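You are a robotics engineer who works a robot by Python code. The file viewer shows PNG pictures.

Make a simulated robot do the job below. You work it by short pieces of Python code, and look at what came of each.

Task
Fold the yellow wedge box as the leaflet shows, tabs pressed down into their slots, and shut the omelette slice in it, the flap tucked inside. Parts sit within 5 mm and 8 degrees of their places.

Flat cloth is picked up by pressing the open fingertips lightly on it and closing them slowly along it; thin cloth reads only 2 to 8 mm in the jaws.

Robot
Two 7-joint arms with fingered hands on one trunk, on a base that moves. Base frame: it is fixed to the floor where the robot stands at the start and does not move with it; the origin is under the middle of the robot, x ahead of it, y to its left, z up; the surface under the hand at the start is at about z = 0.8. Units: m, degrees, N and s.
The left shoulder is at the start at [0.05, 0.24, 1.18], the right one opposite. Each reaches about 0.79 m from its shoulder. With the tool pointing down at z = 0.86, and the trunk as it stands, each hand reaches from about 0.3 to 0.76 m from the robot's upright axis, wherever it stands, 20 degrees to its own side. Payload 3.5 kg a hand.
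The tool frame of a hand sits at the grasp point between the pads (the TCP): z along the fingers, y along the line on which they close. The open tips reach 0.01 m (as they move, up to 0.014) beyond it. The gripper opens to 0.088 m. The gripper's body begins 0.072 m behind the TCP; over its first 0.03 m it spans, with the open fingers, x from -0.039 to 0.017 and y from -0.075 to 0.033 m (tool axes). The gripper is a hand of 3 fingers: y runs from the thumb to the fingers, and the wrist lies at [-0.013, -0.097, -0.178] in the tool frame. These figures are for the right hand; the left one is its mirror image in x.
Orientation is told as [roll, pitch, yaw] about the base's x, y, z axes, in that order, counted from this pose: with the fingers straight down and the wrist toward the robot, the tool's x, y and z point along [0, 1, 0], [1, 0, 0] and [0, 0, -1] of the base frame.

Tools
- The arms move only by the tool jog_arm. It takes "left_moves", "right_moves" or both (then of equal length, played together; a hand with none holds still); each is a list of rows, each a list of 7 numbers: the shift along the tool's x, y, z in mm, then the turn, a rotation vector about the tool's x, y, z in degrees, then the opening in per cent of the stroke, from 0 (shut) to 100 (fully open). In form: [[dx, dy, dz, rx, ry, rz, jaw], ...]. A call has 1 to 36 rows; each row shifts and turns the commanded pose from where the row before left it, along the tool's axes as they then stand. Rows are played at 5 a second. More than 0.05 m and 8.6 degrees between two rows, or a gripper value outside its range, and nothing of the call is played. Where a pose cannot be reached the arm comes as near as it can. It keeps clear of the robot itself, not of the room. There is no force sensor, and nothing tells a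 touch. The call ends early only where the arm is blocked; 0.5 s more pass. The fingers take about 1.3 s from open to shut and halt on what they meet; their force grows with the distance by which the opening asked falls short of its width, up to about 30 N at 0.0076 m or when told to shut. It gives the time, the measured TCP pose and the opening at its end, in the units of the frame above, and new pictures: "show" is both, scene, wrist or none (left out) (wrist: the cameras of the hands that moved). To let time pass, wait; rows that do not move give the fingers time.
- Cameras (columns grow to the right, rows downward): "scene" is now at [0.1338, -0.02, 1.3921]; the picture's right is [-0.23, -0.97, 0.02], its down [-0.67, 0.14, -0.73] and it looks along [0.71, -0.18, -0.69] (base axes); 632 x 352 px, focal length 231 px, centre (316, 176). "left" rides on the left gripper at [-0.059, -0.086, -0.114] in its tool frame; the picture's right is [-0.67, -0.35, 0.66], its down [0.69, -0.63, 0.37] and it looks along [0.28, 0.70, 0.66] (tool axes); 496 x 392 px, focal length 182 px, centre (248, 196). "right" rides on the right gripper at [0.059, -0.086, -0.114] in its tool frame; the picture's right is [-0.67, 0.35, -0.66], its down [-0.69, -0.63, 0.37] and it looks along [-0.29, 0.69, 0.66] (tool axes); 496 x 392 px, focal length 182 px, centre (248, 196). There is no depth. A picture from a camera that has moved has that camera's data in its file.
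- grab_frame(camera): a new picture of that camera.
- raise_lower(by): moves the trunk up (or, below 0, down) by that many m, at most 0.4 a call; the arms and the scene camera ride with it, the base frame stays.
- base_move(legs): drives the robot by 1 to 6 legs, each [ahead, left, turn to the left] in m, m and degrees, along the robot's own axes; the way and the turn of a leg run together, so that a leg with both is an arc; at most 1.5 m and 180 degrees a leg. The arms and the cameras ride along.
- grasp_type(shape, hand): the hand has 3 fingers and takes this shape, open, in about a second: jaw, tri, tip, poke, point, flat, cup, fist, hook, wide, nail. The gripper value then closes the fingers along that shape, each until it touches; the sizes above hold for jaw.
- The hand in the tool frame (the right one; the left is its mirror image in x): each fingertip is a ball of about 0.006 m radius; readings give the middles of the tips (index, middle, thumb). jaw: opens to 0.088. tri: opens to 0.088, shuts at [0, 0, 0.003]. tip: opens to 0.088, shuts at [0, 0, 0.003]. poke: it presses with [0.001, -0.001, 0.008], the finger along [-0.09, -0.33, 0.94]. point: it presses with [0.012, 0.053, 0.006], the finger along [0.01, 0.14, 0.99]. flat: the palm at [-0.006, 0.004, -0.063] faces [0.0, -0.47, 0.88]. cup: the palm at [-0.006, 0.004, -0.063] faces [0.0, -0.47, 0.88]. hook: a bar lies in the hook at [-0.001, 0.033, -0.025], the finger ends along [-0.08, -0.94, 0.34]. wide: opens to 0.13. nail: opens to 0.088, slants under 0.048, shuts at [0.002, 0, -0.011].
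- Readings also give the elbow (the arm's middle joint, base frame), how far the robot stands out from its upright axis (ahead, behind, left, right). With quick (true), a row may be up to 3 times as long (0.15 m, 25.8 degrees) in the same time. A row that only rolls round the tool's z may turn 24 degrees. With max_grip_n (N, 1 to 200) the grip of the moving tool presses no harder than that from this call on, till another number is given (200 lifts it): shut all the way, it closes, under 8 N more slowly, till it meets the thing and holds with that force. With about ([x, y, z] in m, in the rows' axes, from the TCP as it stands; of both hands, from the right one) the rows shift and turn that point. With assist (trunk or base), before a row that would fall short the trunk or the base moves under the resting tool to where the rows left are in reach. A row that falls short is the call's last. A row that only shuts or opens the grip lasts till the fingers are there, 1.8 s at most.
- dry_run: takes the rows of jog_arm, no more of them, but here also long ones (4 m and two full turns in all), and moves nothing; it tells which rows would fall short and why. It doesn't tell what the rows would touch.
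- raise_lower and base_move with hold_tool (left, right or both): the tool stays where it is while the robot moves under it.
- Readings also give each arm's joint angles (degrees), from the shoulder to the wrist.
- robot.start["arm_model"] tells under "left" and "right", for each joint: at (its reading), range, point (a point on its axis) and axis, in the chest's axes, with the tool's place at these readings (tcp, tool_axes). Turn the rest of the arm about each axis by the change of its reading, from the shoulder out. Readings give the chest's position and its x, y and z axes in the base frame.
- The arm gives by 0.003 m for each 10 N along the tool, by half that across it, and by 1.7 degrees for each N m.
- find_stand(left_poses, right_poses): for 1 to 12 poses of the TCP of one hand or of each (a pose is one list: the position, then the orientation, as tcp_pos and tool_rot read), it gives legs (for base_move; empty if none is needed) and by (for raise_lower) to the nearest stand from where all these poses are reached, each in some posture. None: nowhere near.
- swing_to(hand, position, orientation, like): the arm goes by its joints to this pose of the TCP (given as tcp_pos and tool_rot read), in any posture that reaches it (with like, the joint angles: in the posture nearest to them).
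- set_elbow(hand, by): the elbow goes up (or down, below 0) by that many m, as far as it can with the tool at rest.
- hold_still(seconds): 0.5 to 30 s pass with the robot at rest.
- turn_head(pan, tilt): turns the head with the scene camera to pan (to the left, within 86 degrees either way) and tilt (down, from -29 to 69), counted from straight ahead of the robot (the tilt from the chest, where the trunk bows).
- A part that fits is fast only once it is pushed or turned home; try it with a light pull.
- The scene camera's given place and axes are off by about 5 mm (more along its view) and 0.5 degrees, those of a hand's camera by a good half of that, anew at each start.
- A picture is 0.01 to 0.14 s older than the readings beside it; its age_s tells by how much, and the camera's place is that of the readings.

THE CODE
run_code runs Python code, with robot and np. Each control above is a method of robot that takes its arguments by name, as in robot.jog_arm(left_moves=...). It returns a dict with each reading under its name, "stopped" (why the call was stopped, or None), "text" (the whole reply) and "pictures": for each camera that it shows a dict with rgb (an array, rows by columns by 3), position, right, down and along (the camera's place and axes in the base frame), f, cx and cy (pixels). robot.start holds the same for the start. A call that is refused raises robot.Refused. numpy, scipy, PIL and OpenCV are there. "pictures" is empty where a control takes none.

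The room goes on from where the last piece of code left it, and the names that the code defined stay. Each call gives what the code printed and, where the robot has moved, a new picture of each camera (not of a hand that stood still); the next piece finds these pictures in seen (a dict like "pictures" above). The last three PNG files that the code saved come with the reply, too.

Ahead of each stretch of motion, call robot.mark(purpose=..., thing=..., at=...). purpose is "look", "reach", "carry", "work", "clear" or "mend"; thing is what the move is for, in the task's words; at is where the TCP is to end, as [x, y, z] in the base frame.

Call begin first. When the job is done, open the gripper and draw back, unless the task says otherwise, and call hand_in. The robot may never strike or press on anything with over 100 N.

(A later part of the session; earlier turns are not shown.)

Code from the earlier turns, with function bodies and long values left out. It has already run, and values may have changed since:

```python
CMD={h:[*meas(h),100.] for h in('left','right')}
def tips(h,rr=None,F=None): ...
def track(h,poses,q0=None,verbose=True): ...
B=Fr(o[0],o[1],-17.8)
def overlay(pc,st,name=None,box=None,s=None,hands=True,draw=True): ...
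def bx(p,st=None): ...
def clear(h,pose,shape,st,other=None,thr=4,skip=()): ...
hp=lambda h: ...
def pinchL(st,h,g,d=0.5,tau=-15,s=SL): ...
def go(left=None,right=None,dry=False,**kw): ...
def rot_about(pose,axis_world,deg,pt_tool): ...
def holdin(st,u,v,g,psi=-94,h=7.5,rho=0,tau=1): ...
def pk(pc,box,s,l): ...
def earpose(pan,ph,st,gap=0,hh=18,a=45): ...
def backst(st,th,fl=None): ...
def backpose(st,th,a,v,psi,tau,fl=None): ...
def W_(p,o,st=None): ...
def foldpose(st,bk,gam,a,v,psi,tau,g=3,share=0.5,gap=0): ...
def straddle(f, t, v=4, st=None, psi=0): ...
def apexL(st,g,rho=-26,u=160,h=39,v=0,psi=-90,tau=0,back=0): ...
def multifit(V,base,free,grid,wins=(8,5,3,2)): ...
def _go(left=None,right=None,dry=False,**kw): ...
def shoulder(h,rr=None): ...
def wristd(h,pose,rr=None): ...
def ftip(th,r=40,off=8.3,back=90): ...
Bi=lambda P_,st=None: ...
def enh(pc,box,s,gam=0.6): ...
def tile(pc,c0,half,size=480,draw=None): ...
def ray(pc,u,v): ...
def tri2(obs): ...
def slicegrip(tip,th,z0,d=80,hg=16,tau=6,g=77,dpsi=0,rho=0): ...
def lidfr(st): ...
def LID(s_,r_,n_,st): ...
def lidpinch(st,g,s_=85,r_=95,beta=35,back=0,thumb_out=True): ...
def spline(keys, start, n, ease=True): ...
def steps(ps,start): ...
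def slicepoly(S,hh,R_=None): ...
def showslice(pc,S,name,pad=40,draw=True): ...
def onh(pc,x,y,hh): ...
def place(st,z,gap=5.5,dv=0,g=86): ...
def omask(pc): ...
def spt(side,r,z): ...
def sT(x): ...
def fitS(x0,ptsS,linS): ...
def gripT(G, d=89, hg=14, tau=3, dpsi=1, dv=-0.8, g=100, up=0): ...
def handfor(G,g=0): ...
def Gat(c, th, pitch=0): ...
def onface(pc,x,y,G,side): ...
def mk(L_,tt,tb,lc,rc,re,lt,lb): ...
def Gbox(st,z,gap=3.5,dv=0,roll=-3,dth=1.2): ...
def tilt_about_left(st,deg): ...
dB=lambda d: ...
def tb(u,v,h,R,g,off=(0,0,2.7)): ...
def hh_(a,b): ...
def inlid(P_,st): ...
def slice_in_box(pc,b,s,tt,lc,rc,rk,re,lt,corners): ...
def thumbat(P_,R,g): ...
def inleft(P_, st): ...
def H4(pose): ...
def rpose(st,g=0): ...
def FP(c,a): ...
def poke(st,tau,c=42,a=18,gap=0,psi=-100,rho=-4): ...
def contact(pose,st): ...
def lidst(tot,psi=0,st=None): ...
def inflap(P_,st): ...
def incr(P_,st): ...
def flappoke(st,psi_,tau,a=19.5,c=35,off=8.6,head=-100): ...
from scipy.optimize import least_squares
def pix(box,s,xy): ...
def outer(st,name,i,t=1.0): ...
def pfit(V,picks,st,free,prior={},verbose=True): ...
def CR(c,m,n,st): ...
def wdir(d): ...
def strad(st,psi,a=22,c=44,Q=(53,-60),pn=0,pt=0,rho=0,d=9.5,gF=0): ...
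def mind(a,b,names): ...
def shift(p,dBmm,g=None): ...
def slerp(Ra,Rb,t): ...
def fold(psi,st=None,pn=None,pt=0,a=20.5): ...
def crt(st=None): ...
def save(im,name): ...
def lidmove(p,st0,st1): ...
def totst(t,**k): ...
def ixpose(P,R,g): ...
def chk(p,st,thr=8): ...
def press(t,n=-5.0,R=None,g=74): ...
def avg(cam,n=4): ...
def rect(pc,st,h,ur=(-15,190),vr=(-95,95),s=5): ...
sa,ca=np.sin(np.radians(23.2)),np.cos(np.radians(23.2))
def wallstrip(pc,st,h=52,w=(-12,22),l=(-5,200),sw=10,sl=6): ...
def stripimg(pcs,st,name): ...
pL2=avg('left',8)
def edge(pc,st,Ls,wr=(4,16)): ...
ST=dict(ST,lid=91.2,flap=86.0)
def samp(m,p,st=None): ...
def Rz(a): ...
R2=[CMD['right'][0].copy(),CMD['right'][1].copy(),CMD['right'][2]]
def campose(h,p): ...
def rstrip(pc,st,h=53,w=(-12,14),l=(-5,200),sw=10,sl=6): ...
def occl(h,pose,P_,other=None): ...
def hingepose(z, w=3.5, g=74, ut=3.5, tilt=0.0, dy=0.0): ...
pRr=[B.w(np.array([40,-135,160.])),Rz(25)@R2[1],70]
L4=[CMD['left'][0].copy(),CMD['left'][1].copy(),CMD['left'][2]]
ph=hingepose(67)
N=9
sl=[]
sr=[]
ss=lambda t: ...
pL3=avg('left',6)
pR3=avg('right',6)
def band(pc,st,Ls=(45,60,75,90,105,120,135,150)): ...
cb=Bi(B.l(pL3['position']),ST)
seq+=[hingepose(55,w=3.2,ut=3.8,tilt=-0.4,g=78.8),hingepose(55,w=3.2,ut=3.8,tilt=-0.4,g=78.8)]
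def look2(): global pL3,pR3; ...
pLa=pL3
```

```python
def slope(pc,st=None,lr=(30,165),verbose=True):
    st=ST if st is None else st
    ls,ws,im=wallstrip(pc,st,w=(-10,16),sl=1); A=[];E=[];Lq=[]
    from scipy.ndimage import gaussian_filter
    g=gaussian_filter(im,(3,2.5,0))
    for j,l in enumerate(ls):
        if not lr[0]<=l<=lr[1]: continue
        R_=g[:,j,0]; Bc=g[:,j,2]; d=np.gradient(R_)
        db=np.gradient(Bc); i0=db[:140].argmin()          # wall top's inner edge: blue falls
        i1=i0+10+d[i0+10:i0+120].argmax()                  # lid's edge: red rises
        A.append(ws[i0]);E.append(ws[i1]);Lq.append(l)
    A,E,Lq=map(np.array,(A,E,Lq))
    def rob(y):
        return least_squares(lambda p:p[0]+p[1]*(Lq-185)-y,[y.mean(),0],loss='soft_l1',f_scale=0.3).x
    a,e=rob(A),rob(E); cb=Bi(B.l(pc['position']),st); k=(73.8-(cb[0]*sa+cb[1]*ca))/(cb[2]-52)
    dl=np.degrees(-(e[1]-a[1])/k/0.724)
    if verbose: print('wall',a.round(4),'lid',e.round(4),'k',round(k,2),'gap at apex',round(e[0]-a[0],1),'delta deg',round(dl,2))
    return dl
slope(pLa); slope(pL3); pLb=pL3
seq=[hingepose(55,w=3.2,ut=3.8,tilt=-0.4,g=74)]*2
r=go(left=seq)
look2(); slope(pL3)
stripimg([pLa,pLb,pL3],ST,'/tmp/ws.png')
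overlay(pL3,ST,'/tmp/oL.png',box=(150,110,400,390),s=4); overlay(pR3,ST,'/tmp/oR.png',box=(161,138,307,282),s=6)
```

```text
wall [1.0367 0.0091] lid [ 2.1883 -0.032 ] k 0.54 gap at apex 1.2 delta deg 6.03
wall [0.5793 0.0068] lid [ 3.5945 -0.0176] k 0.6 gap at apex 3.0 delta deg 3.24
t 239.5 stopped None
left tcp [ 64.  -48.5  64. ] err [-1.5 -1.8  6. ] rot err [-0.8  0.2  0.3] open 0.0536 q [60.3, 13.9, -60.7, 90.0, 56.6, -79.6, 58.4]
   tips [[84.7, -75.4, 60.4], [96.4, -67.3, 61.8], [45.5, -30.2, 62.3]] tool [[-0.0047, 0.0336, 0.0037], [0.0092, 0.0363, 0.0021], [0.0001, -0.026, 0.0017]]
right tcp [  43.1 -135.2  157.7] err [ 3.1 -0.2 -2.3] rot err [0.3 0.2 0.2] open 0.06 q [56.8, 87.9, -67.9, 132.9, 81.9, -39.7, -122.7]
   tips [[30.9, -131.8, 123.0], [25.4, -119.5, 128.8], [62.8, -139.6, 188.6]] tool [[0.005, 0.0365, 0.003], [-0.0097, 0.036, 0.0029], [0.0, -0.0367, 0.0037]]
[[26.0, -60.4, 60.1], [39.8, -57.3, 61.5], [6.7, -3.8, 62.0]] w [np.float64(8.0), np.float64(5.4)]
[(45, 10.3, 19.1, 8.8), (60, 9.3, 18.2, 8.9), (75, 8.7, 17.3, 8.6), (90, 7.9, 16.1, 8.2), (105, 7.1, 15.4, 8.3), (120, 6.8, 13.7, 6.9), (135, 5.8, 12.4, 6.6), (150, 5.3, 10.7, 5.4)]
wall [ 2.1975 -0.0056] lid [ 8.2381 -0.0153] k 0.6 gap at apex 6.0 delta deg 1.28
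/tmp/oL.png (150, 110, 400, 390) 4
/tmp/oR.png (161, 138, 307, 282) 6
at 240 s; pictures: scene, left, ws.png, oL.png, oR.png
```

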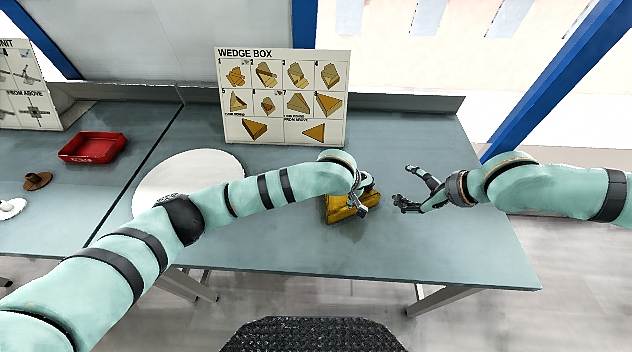

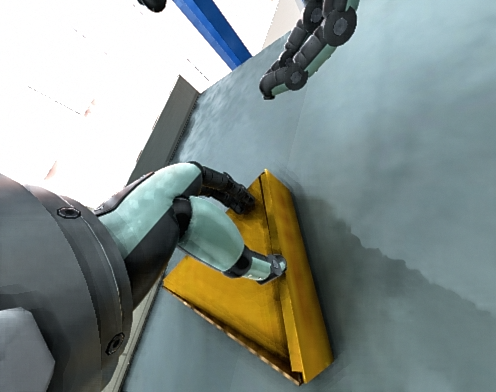

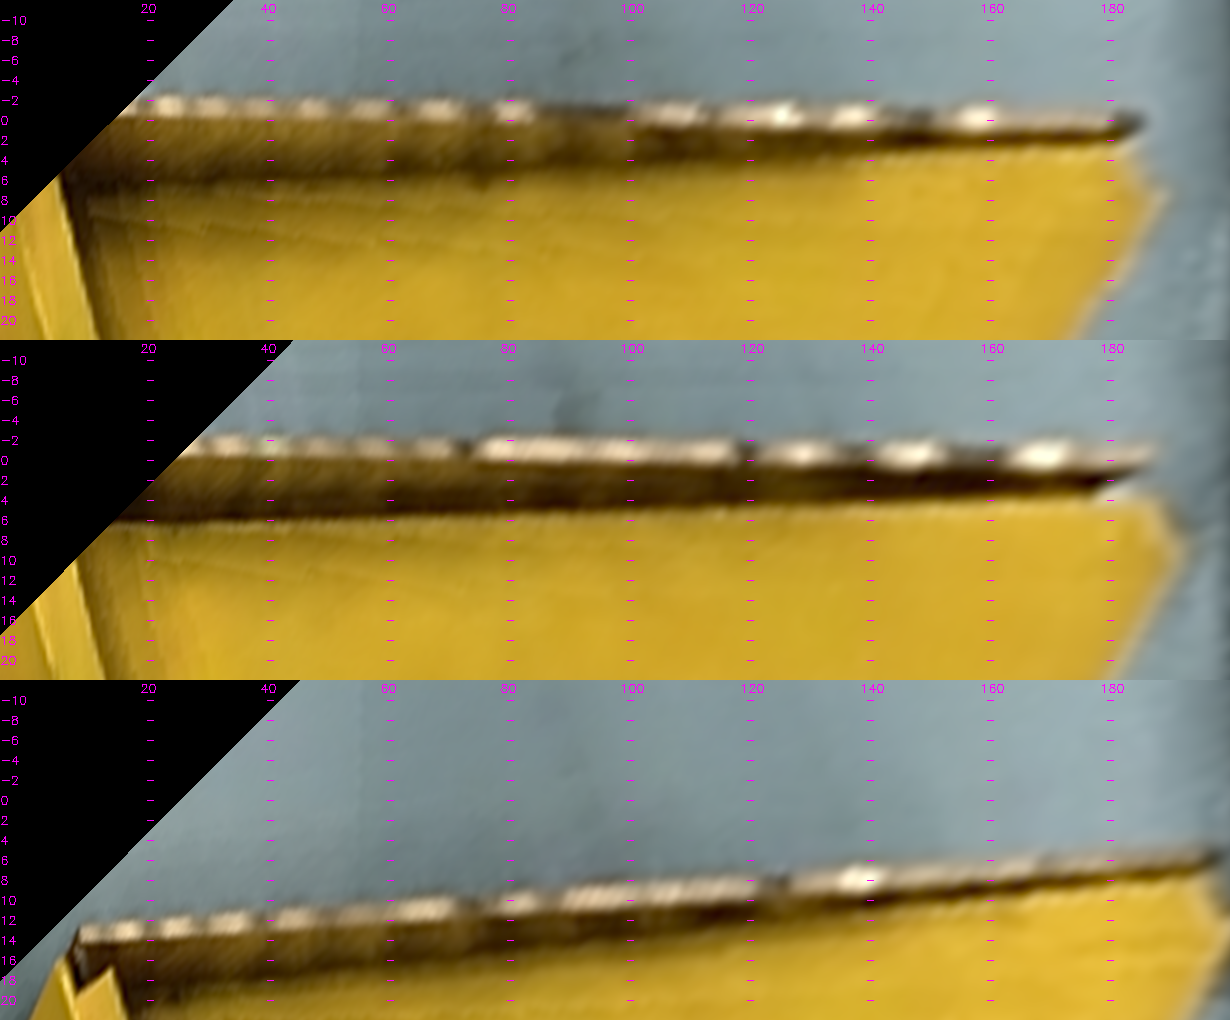

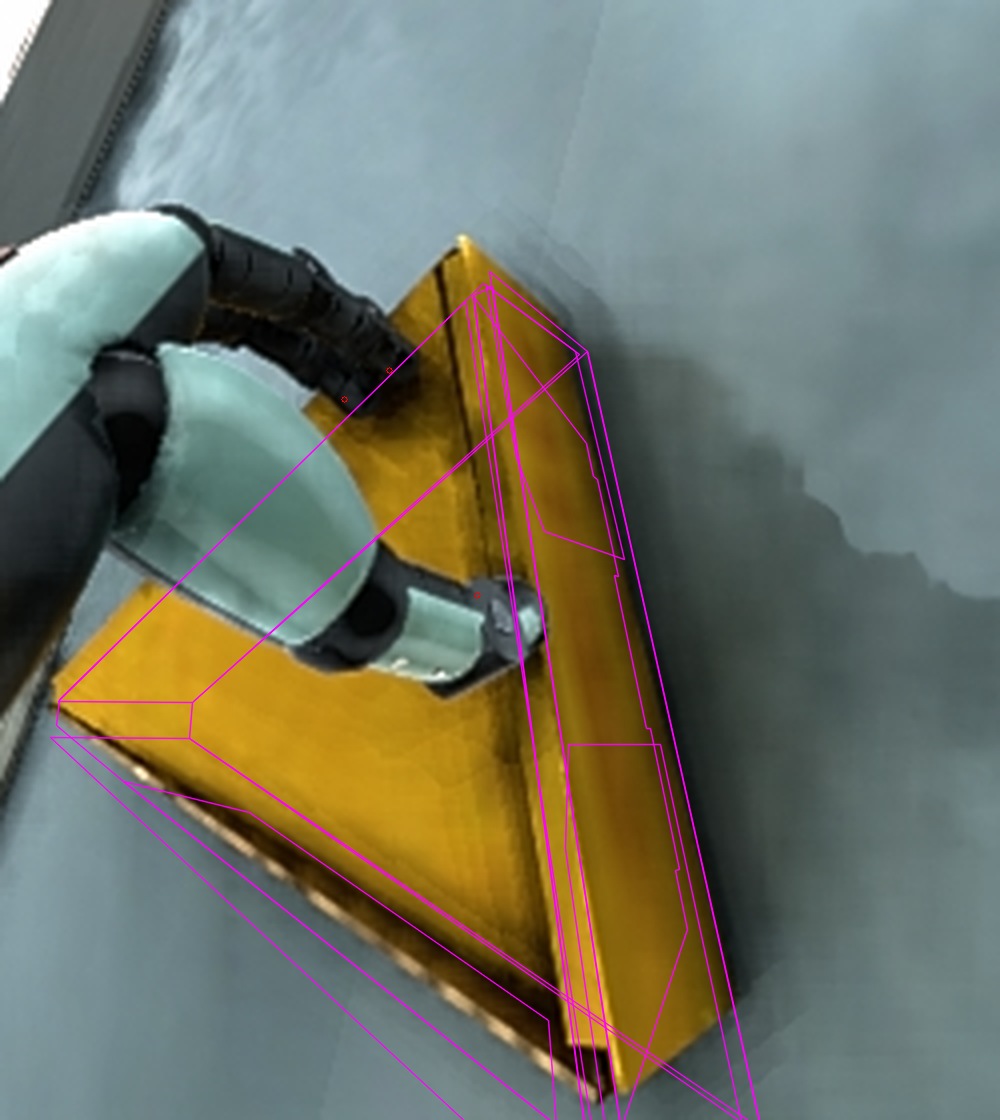

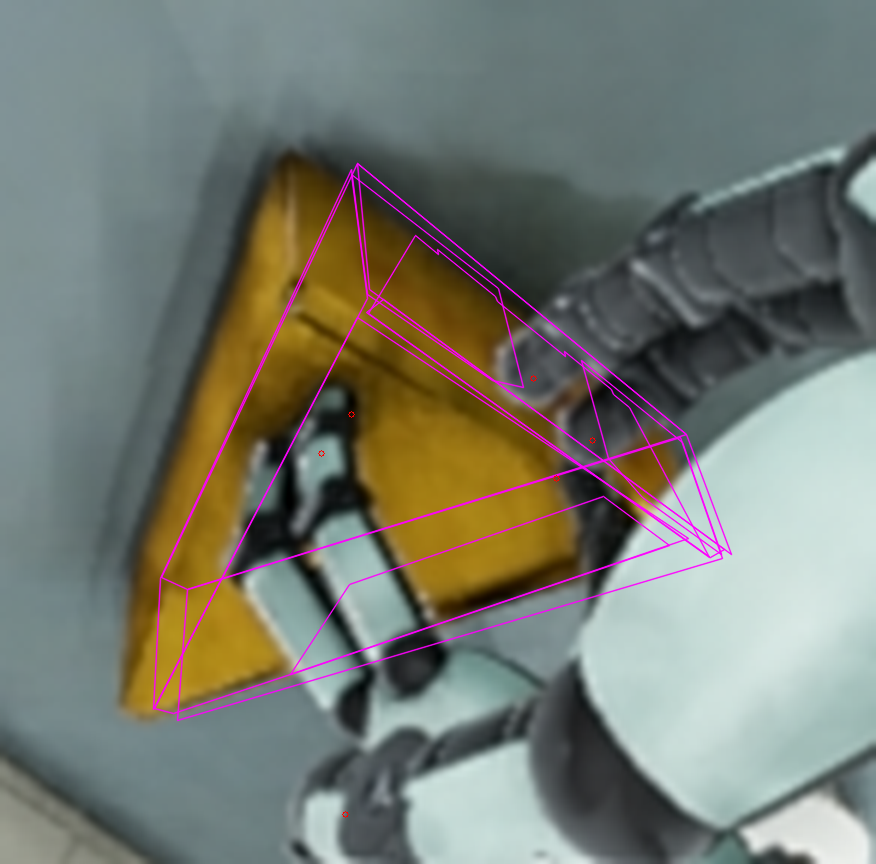

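```python
pS3=avg('scene',4)
bL=(150,110); bR=(161,138)
VV={'left':pL3,'right':pR3,'scene':pS3}
oc=np.array([4,2.])   # mount offset of the left camera, px
picks=[('left','back',2,2,pix(bL,4,(464,235))-oc),('left','back',1,2,pix(bL,4,(626,1095))-oc),('left','wl',1,1,pix(bL,4,(596,1102))-oc),('left','wl',2,1,pix(bL,4,(52,708))-oc),('left','back',0,2,pix(bL,4,(740,1005))-oc),('left','back',3,2,pix(bL,4,(575,335))-oc),
('right','back',3,2,pix(bR,6,(290,148))),('right','back',2,2,pix(bR,6,(292,283))),('right','wr',2,2,pix(bR,6,(120,706))),('right','wr',3,2,pix(bR,6,(137,568)))]
s12=pfit(VV,picks,dict(ST,x=44,y=-40,th=24),['x','y','th','wr','wl','back'],prior={'wr':(92,1),'wl':(90,1),'back':(89,1)})
s13=pfit(VV,picks,s12,['x','y','th','z','rx','ry','wr','wl','back'],prior={'wr':(92,1),'wl':(90,1),'back':(89,1)},verbose=False); print({k:round(s13[k],1) for k in ['x','y','th','z','rx','ry','wr','wl','back']})
slope(pL3,s12)
T=[Bi(t,s12) for t in tips('left')]; print([t.round(1).tolist() for t in T],'w',[round(73.8-(t[0]*sa-t[1]*ca),1) for t in T[:2]])
print('centroid shift',bx(np.array([62,0,0.]),s12)-np.array([62,0,0]))
stripimg([pL3,pR3],s12,'/tmp/ws.png')
overlay(pL3,s12,'/tmp/oL.png',box=(150,110,400,390),s=4); overlay(pS3,s12,'/tmp/oS.png',box=(305,150,400,240),s=9)
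```

```text
{'x': np.float64(50.3), 'y': np.float64(-42.7), 'th': np.float64(24.7), 'wr': np.float64(92.3), 'wl': np.float64(89.6), 'back': np.float64(89.3)}
   ('left', 'back', 2) [2.3 1.7]
   ('left', 'back', 1) [-0.2  0.1]
   ('left', 'wl', 1) [-0.5 -0.6]
   ('left', 'wl', 2) [2.7 2.9]
   ('left', 'back', 0) [1.6 1.4]
   ('left', 'back', 3) [-1.1 -3. ]
   ('right', 'back', 3) [-0.1 -0.6]
   ('right', 'back', 2) [-0.3 -1.8]
   ('right', 'wr', 2) [-1.  1.]
   ('right', 'wr', 3) [-2.1  1.8]
{'x': np.float64(50.2), 'y': np.float64(-43.5), 'th': np.float64(24.4), 'z': np.float64(1.5), 'rx': np.float64(-1.0), 'ry': np.float64(0.1), 'wr': np.float64(92.4), 'wl': np.float64(89.8), 'back': np.float64(89.4)}
wall [-0.0314  0.0017] lid [ 0.4195 -0.0387] k 0.47 gap at apex 0.5 delta deg 6.8
[[17.7, -44.1, 60.1], [31.6, -41.7, 61.5], [0.9, 13.3, 62.0]] w [np.float64(26.3), np.float64(23.0)]
centroid shift [ 44.60410961 -16.79140504   0.3       ]
/tmp/oL.png (150, 110, 400, 390) 4
/tmp/oS.png (305, 150, 400, 240) 9
at 240 s; pictures: ws.png, oL.png, oS.png
```

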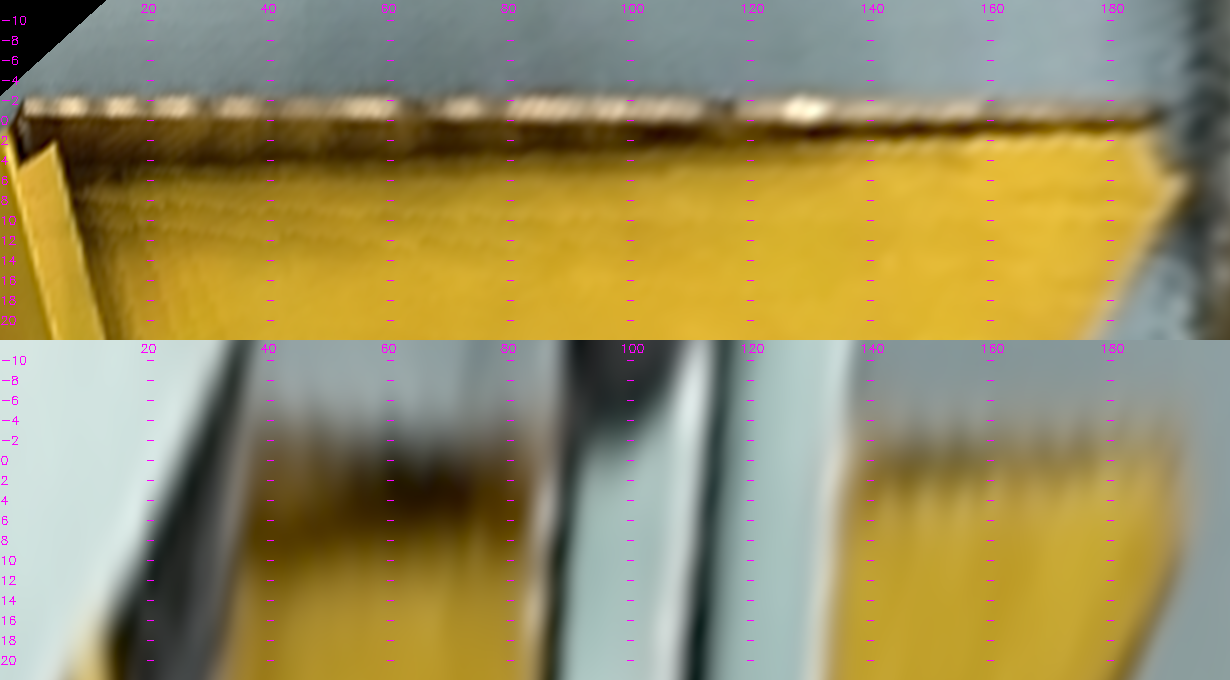

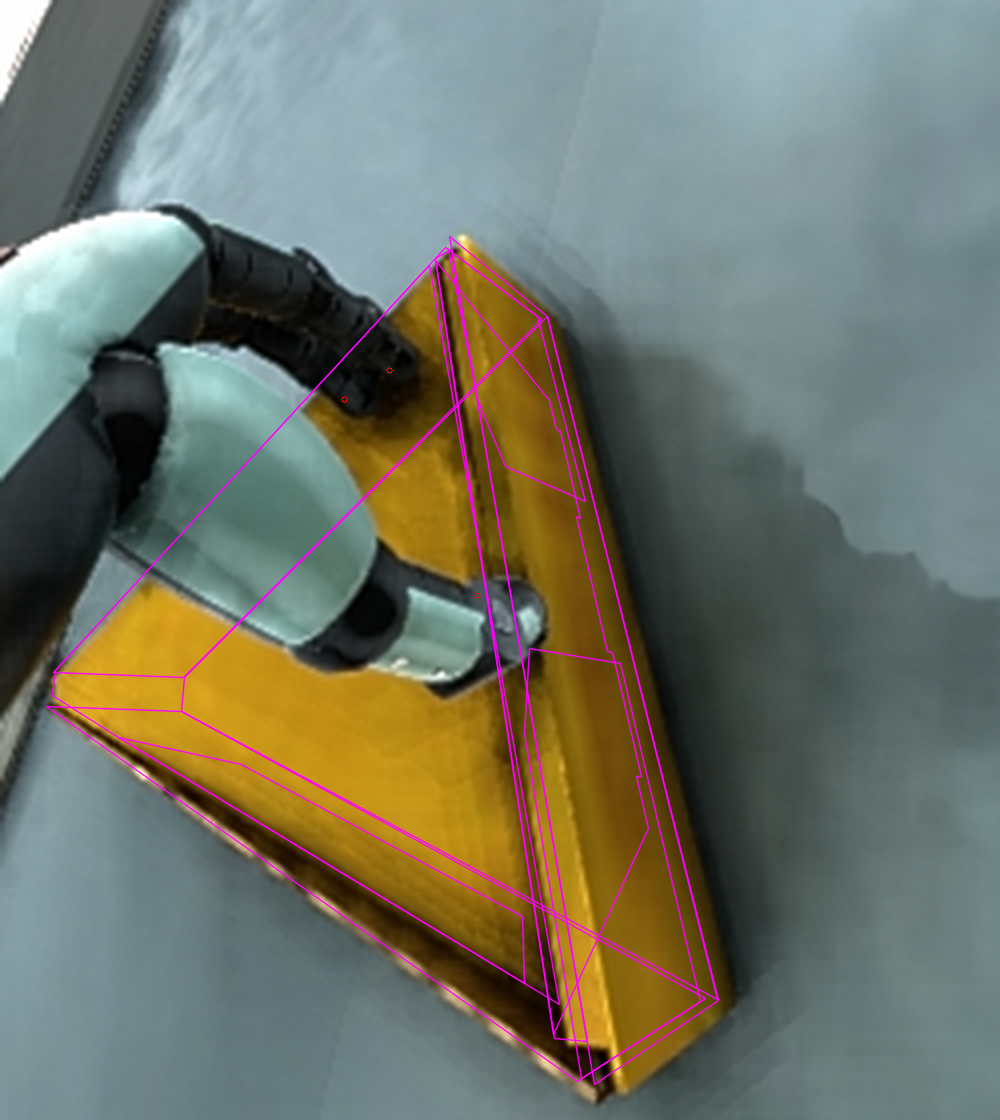

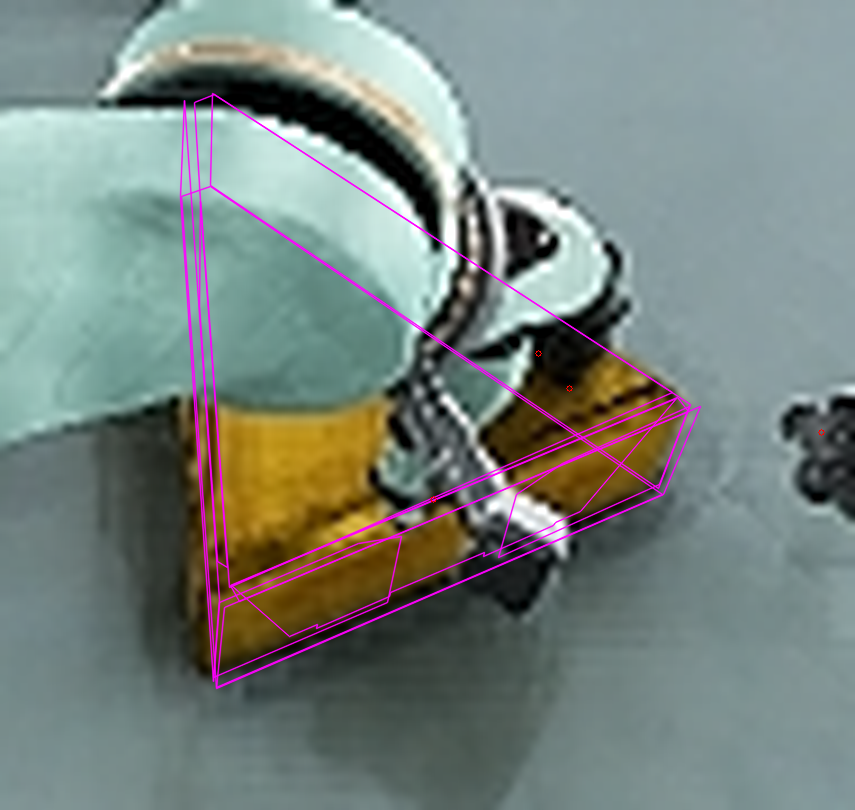

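```python
ST=dict({k:float(v) for k,v in s12.items()},lid=93.5)
def boxmove(p,s0,s1):
    q=bx(Bi(B.l(p[0]),s0),s1)
    return [B.w(q),Rz(s1['th']-s0['th'])@p[1],p[2]]
L5=[CMD['left'][0].copy(),CMD['left'][1].copy(),CMD['left'][2]]
SN=dict(ST,x=22.0,y=-17.0,th=15.0)
seq=[]
for i in range(1,9):
    e=ss(i/8); s=dict(ST,**{k:ST[k]*(1-e)+SN[k]*e for k in('x','y','th')}); seq.append(boxmove(L5,ST,s))
seq+=[shift(seq[-1],[0,0,z]) for z in (6,13,16)]
track('left',[seq[7]]); print(hh_(seq[7],CMD['right']))
robot.mark(purpose='mend',thing='the yellow wedge box',at=[float(v) for v in seq[7][0]])
r=go(left=seq)
pL3=avg('left',6); pR3=avg('right',6); pS3=avg('scene',4)
overlay(pL3,SN,'/tmp/oL.png',box=(140,110,400,390),s=4); overlay(pR3,SN,'/tmp/oR.png',box=(161,138,320,290),s=6); overlay(pS3,SN,'/tmp/oS.png',box=(295,150,390,245),s=9)
```

```text
[ 58.  20. -62.  98.  61. -77.  49.] 0.0 [-84. 338. 213.]
(np.float64(58.8), 'ix_prox', 'md_tip')
t 242.1 stopped None
left tcp [ 35.2 -24.2  74.2] err [-1.2 -0.7  0.2] rot err [-1.   0.   0.2] open 0.066 q [58.9, 20.8, -61.3, 100.3, 62.1, -78.4, 51.2]
   tips [[52.8, -58.2, 71.1], [65.0, -49.4, 71.1], [11.4, 7.5, 71.9]] tool [[-0.0056, 0.0378, 0.0034], [0.0094, 0.0378, 0.0033], [-0.0007, -0.0397, 0.002]]
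right tcp [  43.2 -133.8  158.3] err [ 3.2  1.2 -1.7] rot err [0.3 0.2 0.2] open 0.06 q [56.8, 88.0, -67.9, 133.2, 81.7, -39.7, -122.4]
   tips [[31.0, -130.4, 123.6], [25.4, -118.1, 129.4], [62.9, -138.1, 189.2]] tool [[0.005, 0.0365, 0.003], [-0.0097, 0.036, 0.0029], [0.0, -0.0367, 0.0037]]
/tmp/oL.png (140, 110, 400, 390) 4
/tmp/oR.png (161, 138, 320, 290) 6
/tmp/oS.png (295, 150, 390, 245) 9
at 242 s; pictures: scene, left, oL.png, oR.png, oS.png
```

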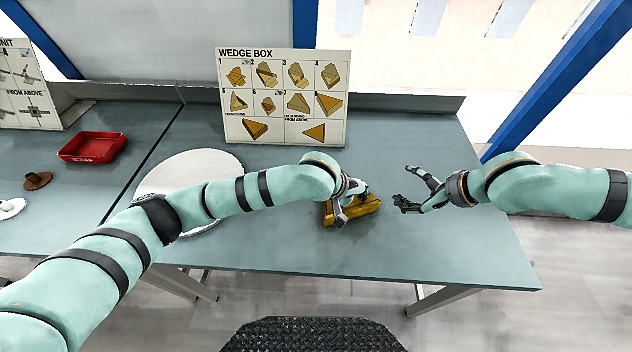

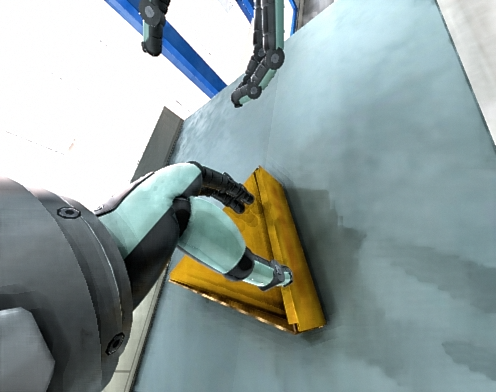

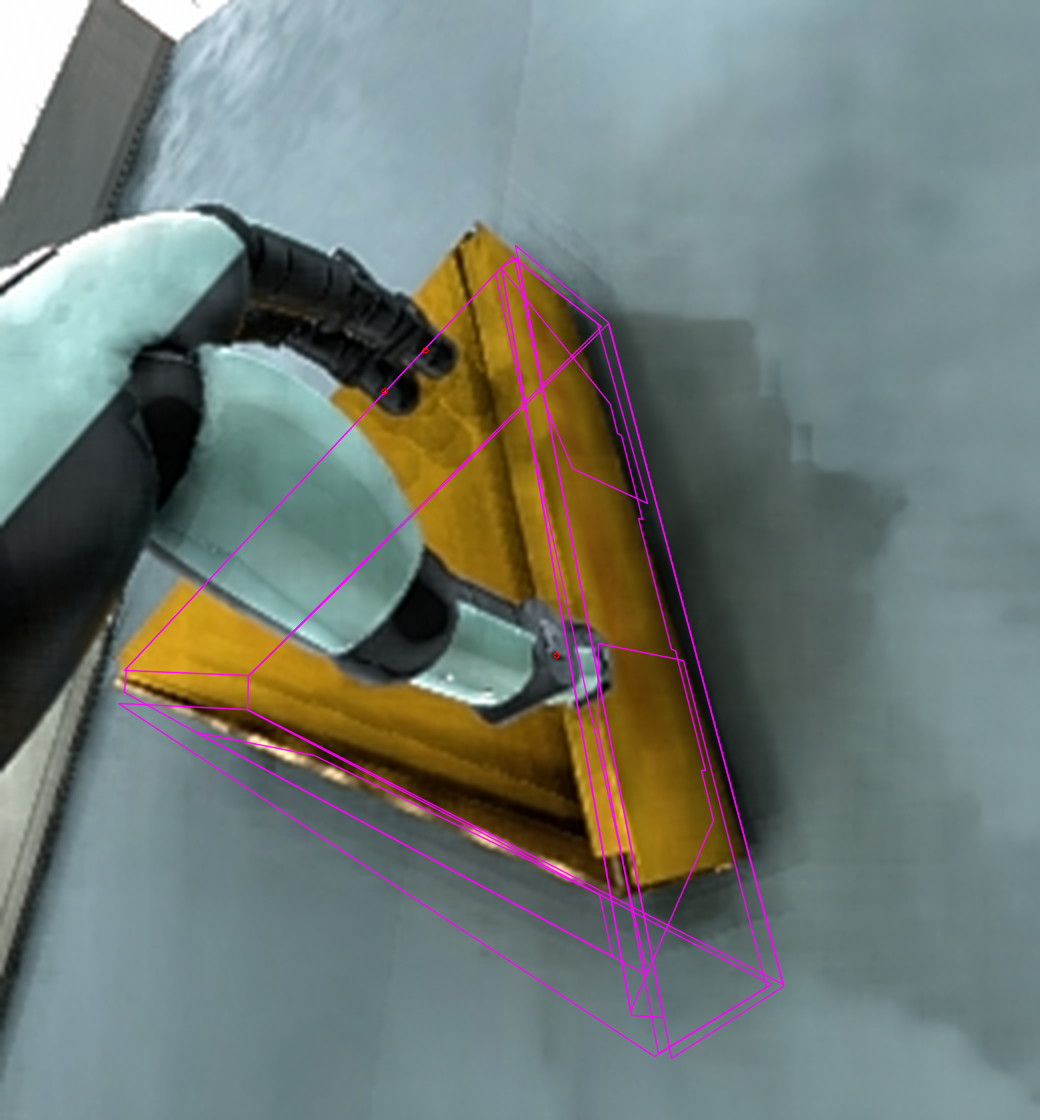

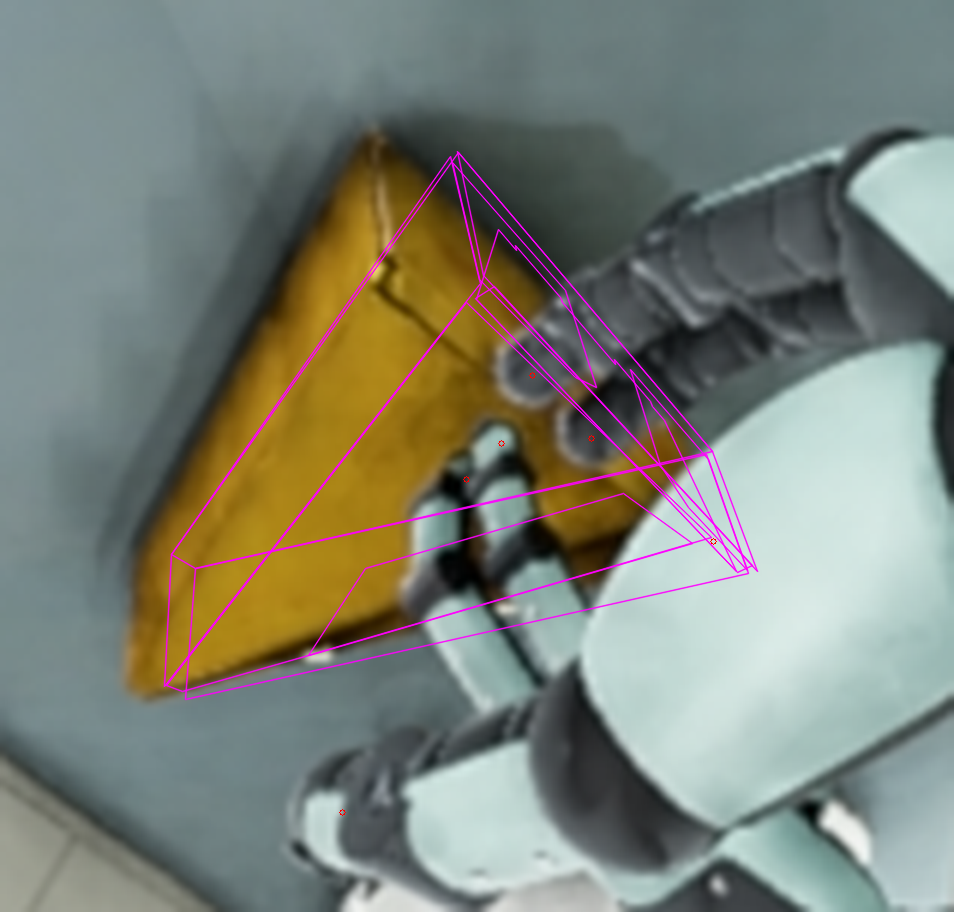

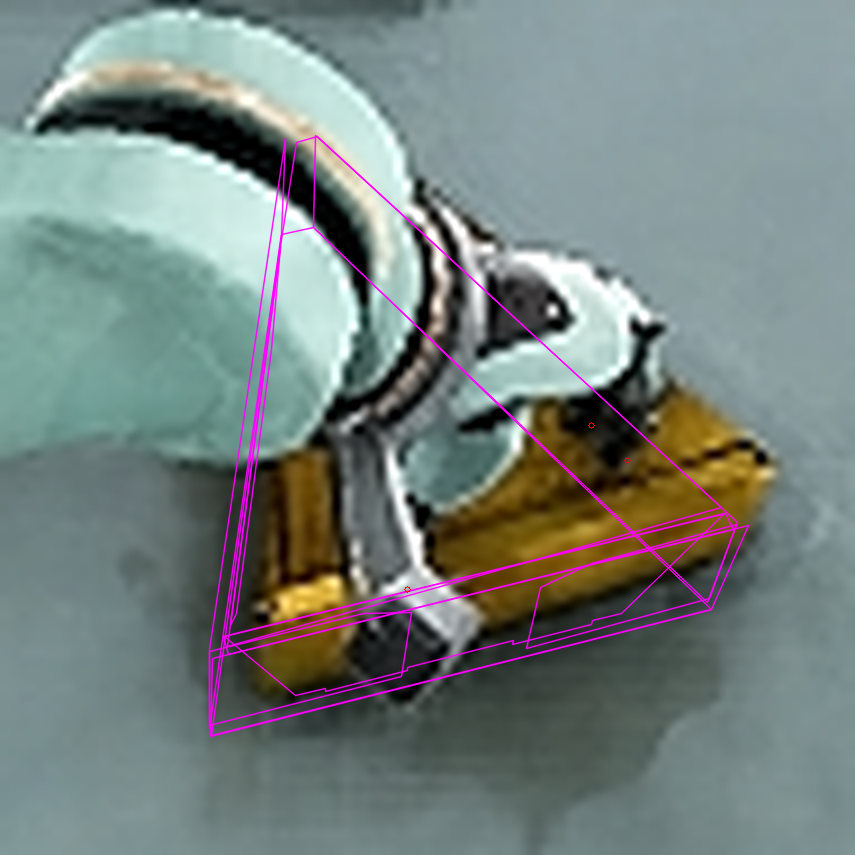

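```python
bL=(140,110); bR=(161,138); bS=(295,150)
VV={'left':pL3,'right':pR3,'scene':pS3}
picks=[('left','back',2,2,pix(bL,4,(479,221))-oc),('left','back',1,2,pix(bL,4,(640,890))-oc),('left','wl',1,1,pix(bL,4,(620,893))-oc),('left','wl',2,1,pix(bL,4,(115,684))-oc),('left','back',0,2,pix(bL,4,(742,866))-oc),('left','back',3,2,pix(bL,4,(572,303))-oc),
('right','back',3,2,pix(bR,6,(374,127))),('right','back',2,2,pix(bR,6,(388,258))),('right','wr',2,2,pix(bR,6,(124,688))),('right','wr',3,2,pix(bR,6,(138,548))),
('scene','back',2,2,pix(bS,9,(778,468))),('scene','back',0,2,pix(bS,9,(255,697)))]
s12=pfit(VV,picks,dict(ST,x=38,y=-37,th=17),['x','y','th','wr','wl','back'],prior={'wr':(92,1),'wl':(90,1),'back':(89,1)})
slope(pL3,s12)
T=[Bi(t,s12) for t in tips('left')]; print([t.round(1).tolist() for t in T],'w',[round(73.8-(t[0]*sa-t[1]*ca),1) for t in T[:2]])
print('centroid shift',bx(np.array([62,0,0.]),s12)-np.array([62,0,0]))
stripimg([pL3,pR3],s12,'/tmp/ws.png')
overlay(pL3,s12,'/tmp/oL.png',box=(160,150,340,345),s=6); overlay(pR3,s12,'/tmp/oR.png',box=(161,138,320,290),s=6)
```

```text
{'x': np.float64(37.8), 'y': np.float64(-34.4), 'th': np.float64(19.0), 'wr': np.float64(92.3), 'wl': np.float64(91.1), 'back': np.float64(89.1)}
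   ('left', 'back', 2) [1.2 1. ]
   ('left', 'back', 1) [-0.2  0.4]
   ('left', 'wl', 1) [-1.4  0.2]
   ('left', 'wl', 2) [2.4 1.3]
   ('left', 'back', 0) [ 2.6 -0.2]
   ('left', 'back', 3) [ 1.  -0.6]
   ('right', 'back', 3) [-0.9  0.4]
   ('right', 'back', 2) [-1.  -0.8]
   ('right', 'wr', 2) [-1.2  0.6]
   ('right', 'wr', 3) [-1.7  1.7]
   ('scene', 'back', 2) [2.1 0.5]
   ('scene', 'back', 0) [2.8 1.8]
wall [0.3994 0.0027] lid [ 1.3924 -0.0406] k 0.26 gap at apex 1.0 delta deg 13.29
[[6.5, -27.4, 70.8], [20.8, -23.0, 70.8], [-11.2, 48.3, 71.6]] w [np.float64(46.1), np.float64(44.4)]
centroid shift [ 34.38103479 -14.2255296    0.3       ]
/tmp/oL.png (160, 150, 340, 345) 6
/tmp/oR.png (161, 138, 320, 290) 6
at 242 s; pictures: ws.png, oL.png, oR.png
```

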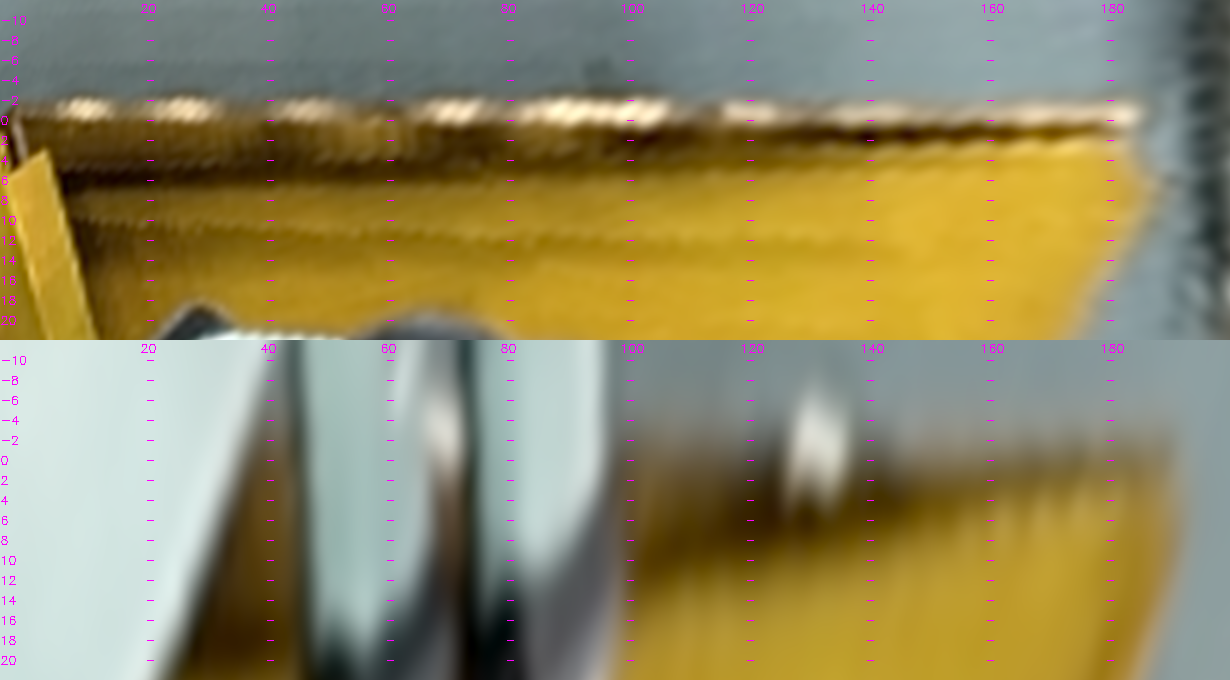

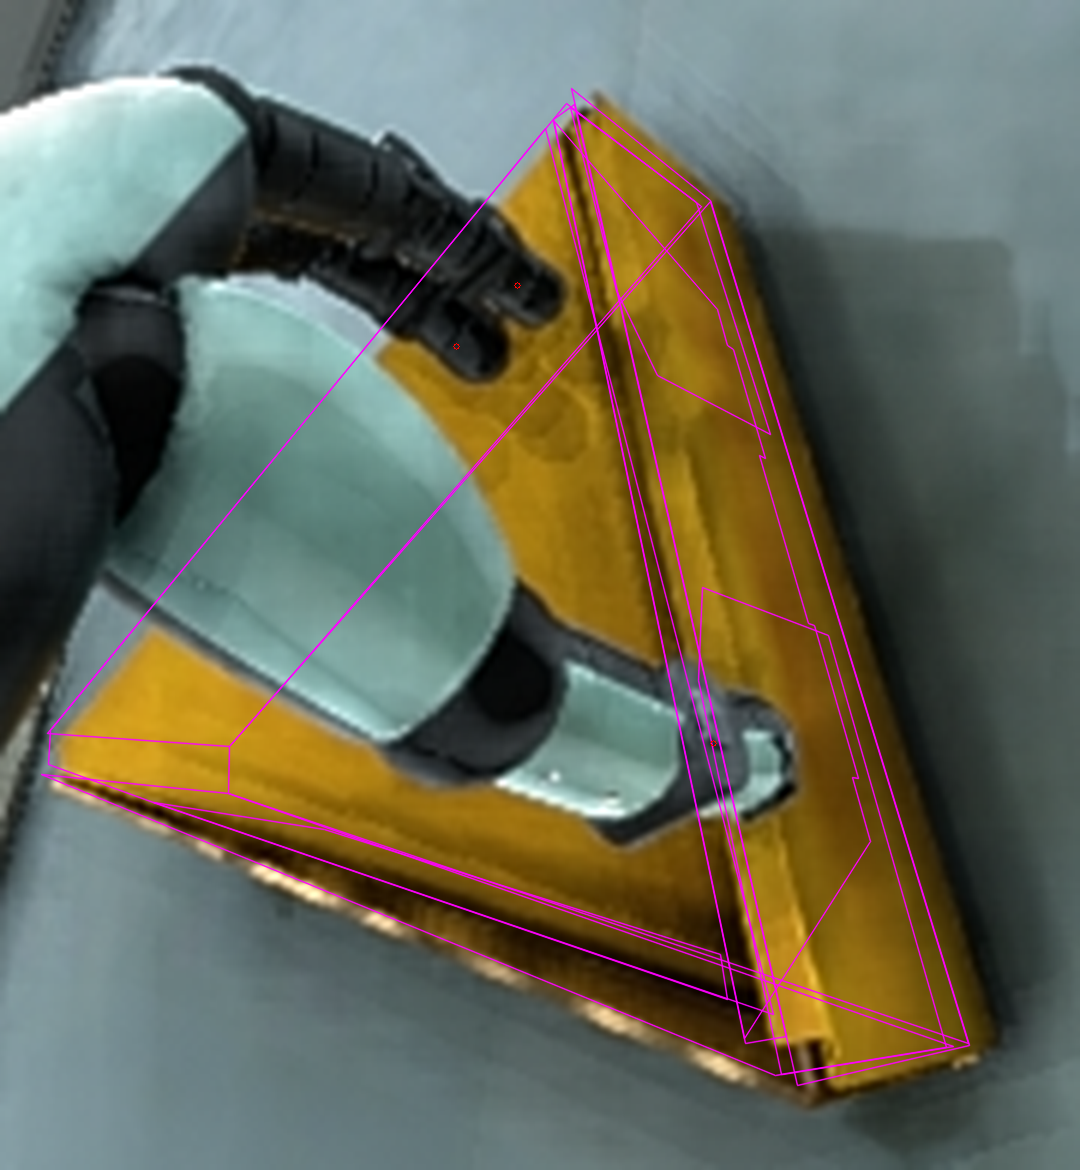

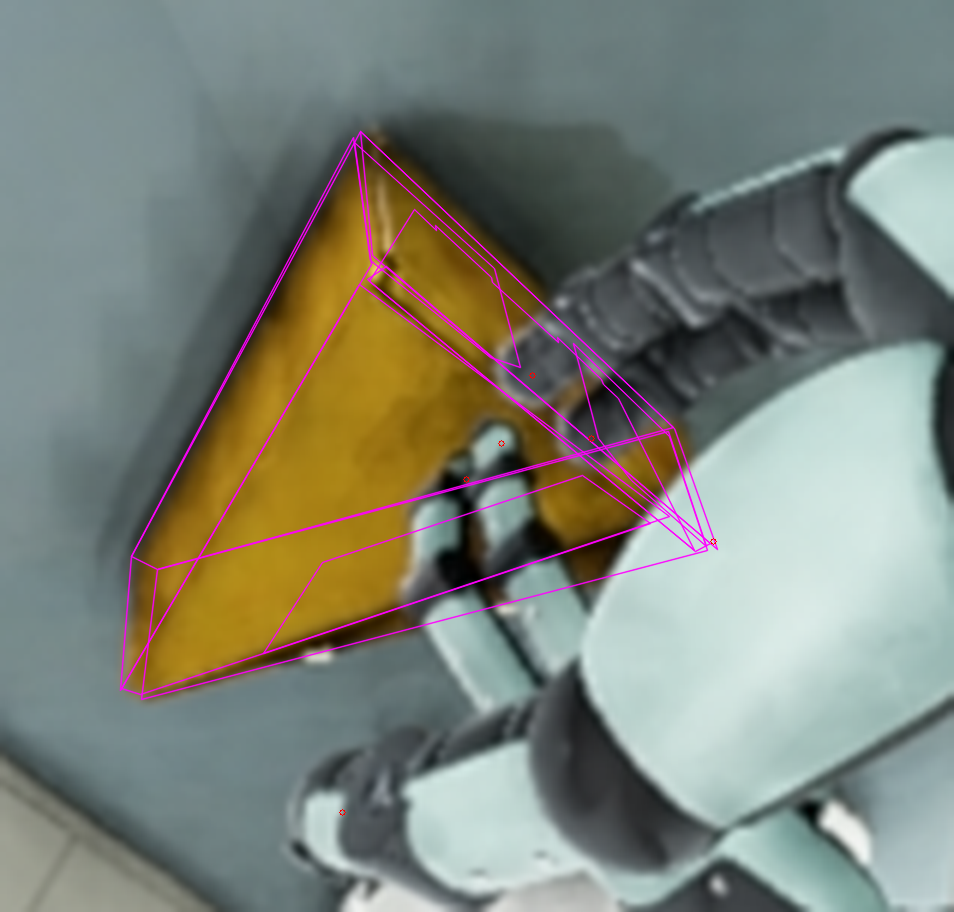

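```python
ST=dict({k:float(v) for k,v in s12.items()},lid=95.5)
L6=[CMD['left'][0].copy(),CMD['left'][1].copy(),CMD['left'][2]]
ph=hingepose(65.5,w=6.0,ut=4.2,tilt=-0.4)
seq=[]
for i in range(1,6):
    e=ss(i/4.5); pos=L6[0]*(1-e)+ph[0]*e; ez_=ss((i-2)/3); pos[2]=L6[0][2]*(1-ez_)+ph[0][2]*ez_
    seq.append([pos,slerp(L6[1],ph[1],e),74])
robot.mark(purpose='mend',thing='the lid',at=[float(v) for v in hingepose(60,w=6.0)[0]])
r=go(left=seq,max_grip_n=2)
look2(); slope(pL3)
overlay(pL3,ST,'/tmp/oL.png',box=(200,160,320,300),s=8); overlay(pR3,ST,'/tmp/oR.png',box=(170,145,270,265),s=8)
stripimg([pL3,pR3],ST,'/tmp/ws.png')
```

```text
t 243.5 stopped None
left tcp [ 61.8 -51.4  67. ] err [-2.  -1.2 -1.5] rot err [-0.8  0.2  0.3] open 0.066 q [61.1, 14.4, -61.0, 90.3, 58.6, -78.3, 55.2]
   tips [[83.9, -83.6, 63.1], [94.3, -72.9, 63.6], [34.5, -22.6, 65.0]] tool [[-0.0054, 0.0387, 0.004], [0.0094, 0.0378, 0.0033], [-0.0007, -0.0397, 0.002]]
right tcp [  43.2 -133.7  158.4] err [ 3.2  1.3 -1.6] rot err [0.3 0.2 0.3] open 0.06 q [56.8, 88.0, -67.9, 133.3, 81.6, -39.8, -122.3]
   tips [[30.9, -130.3, 123.7], [25.4, -118.0, 129.5], [62.9, -138.0, 189.3]] tool [[0.005, 0.0365, 0.003], [-0.0097, 0.036, 0.0029], [0.0, -0.0367, 0.0037]]
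[[27.6, -61.5, 62.8], [40.8, -54.8, 63.3], [0.7, 12.2, 64.7]] w [np.float64(6.4), np.float64(7.3)]
[(45, -2.1, 10.2, 12.3), (60, -2.0, 9.7, 11.7), (75, -2.4, 8.8, 11.2), (90, -2.1, 8.6, 10.7), (105, -2.0, 7.3, 9.3), (120, -2.3, 6.8, 9.1), (135, -2.4, 5.8, 8.2), (150, -2.2, 3.8, 6.0)]
wall [0.89   0.0021] lid [ 2.1376 -0.0598] k 0.54 gap at apex 1.2 delta deg 8.99
/tmp/oL.png (200, 160, 320, 300) 8
/tmp/oR.png (170, 145, 270, 265) 8
at 243 s; pictures: scene, left, oL.png, oR.png, ws.png
```

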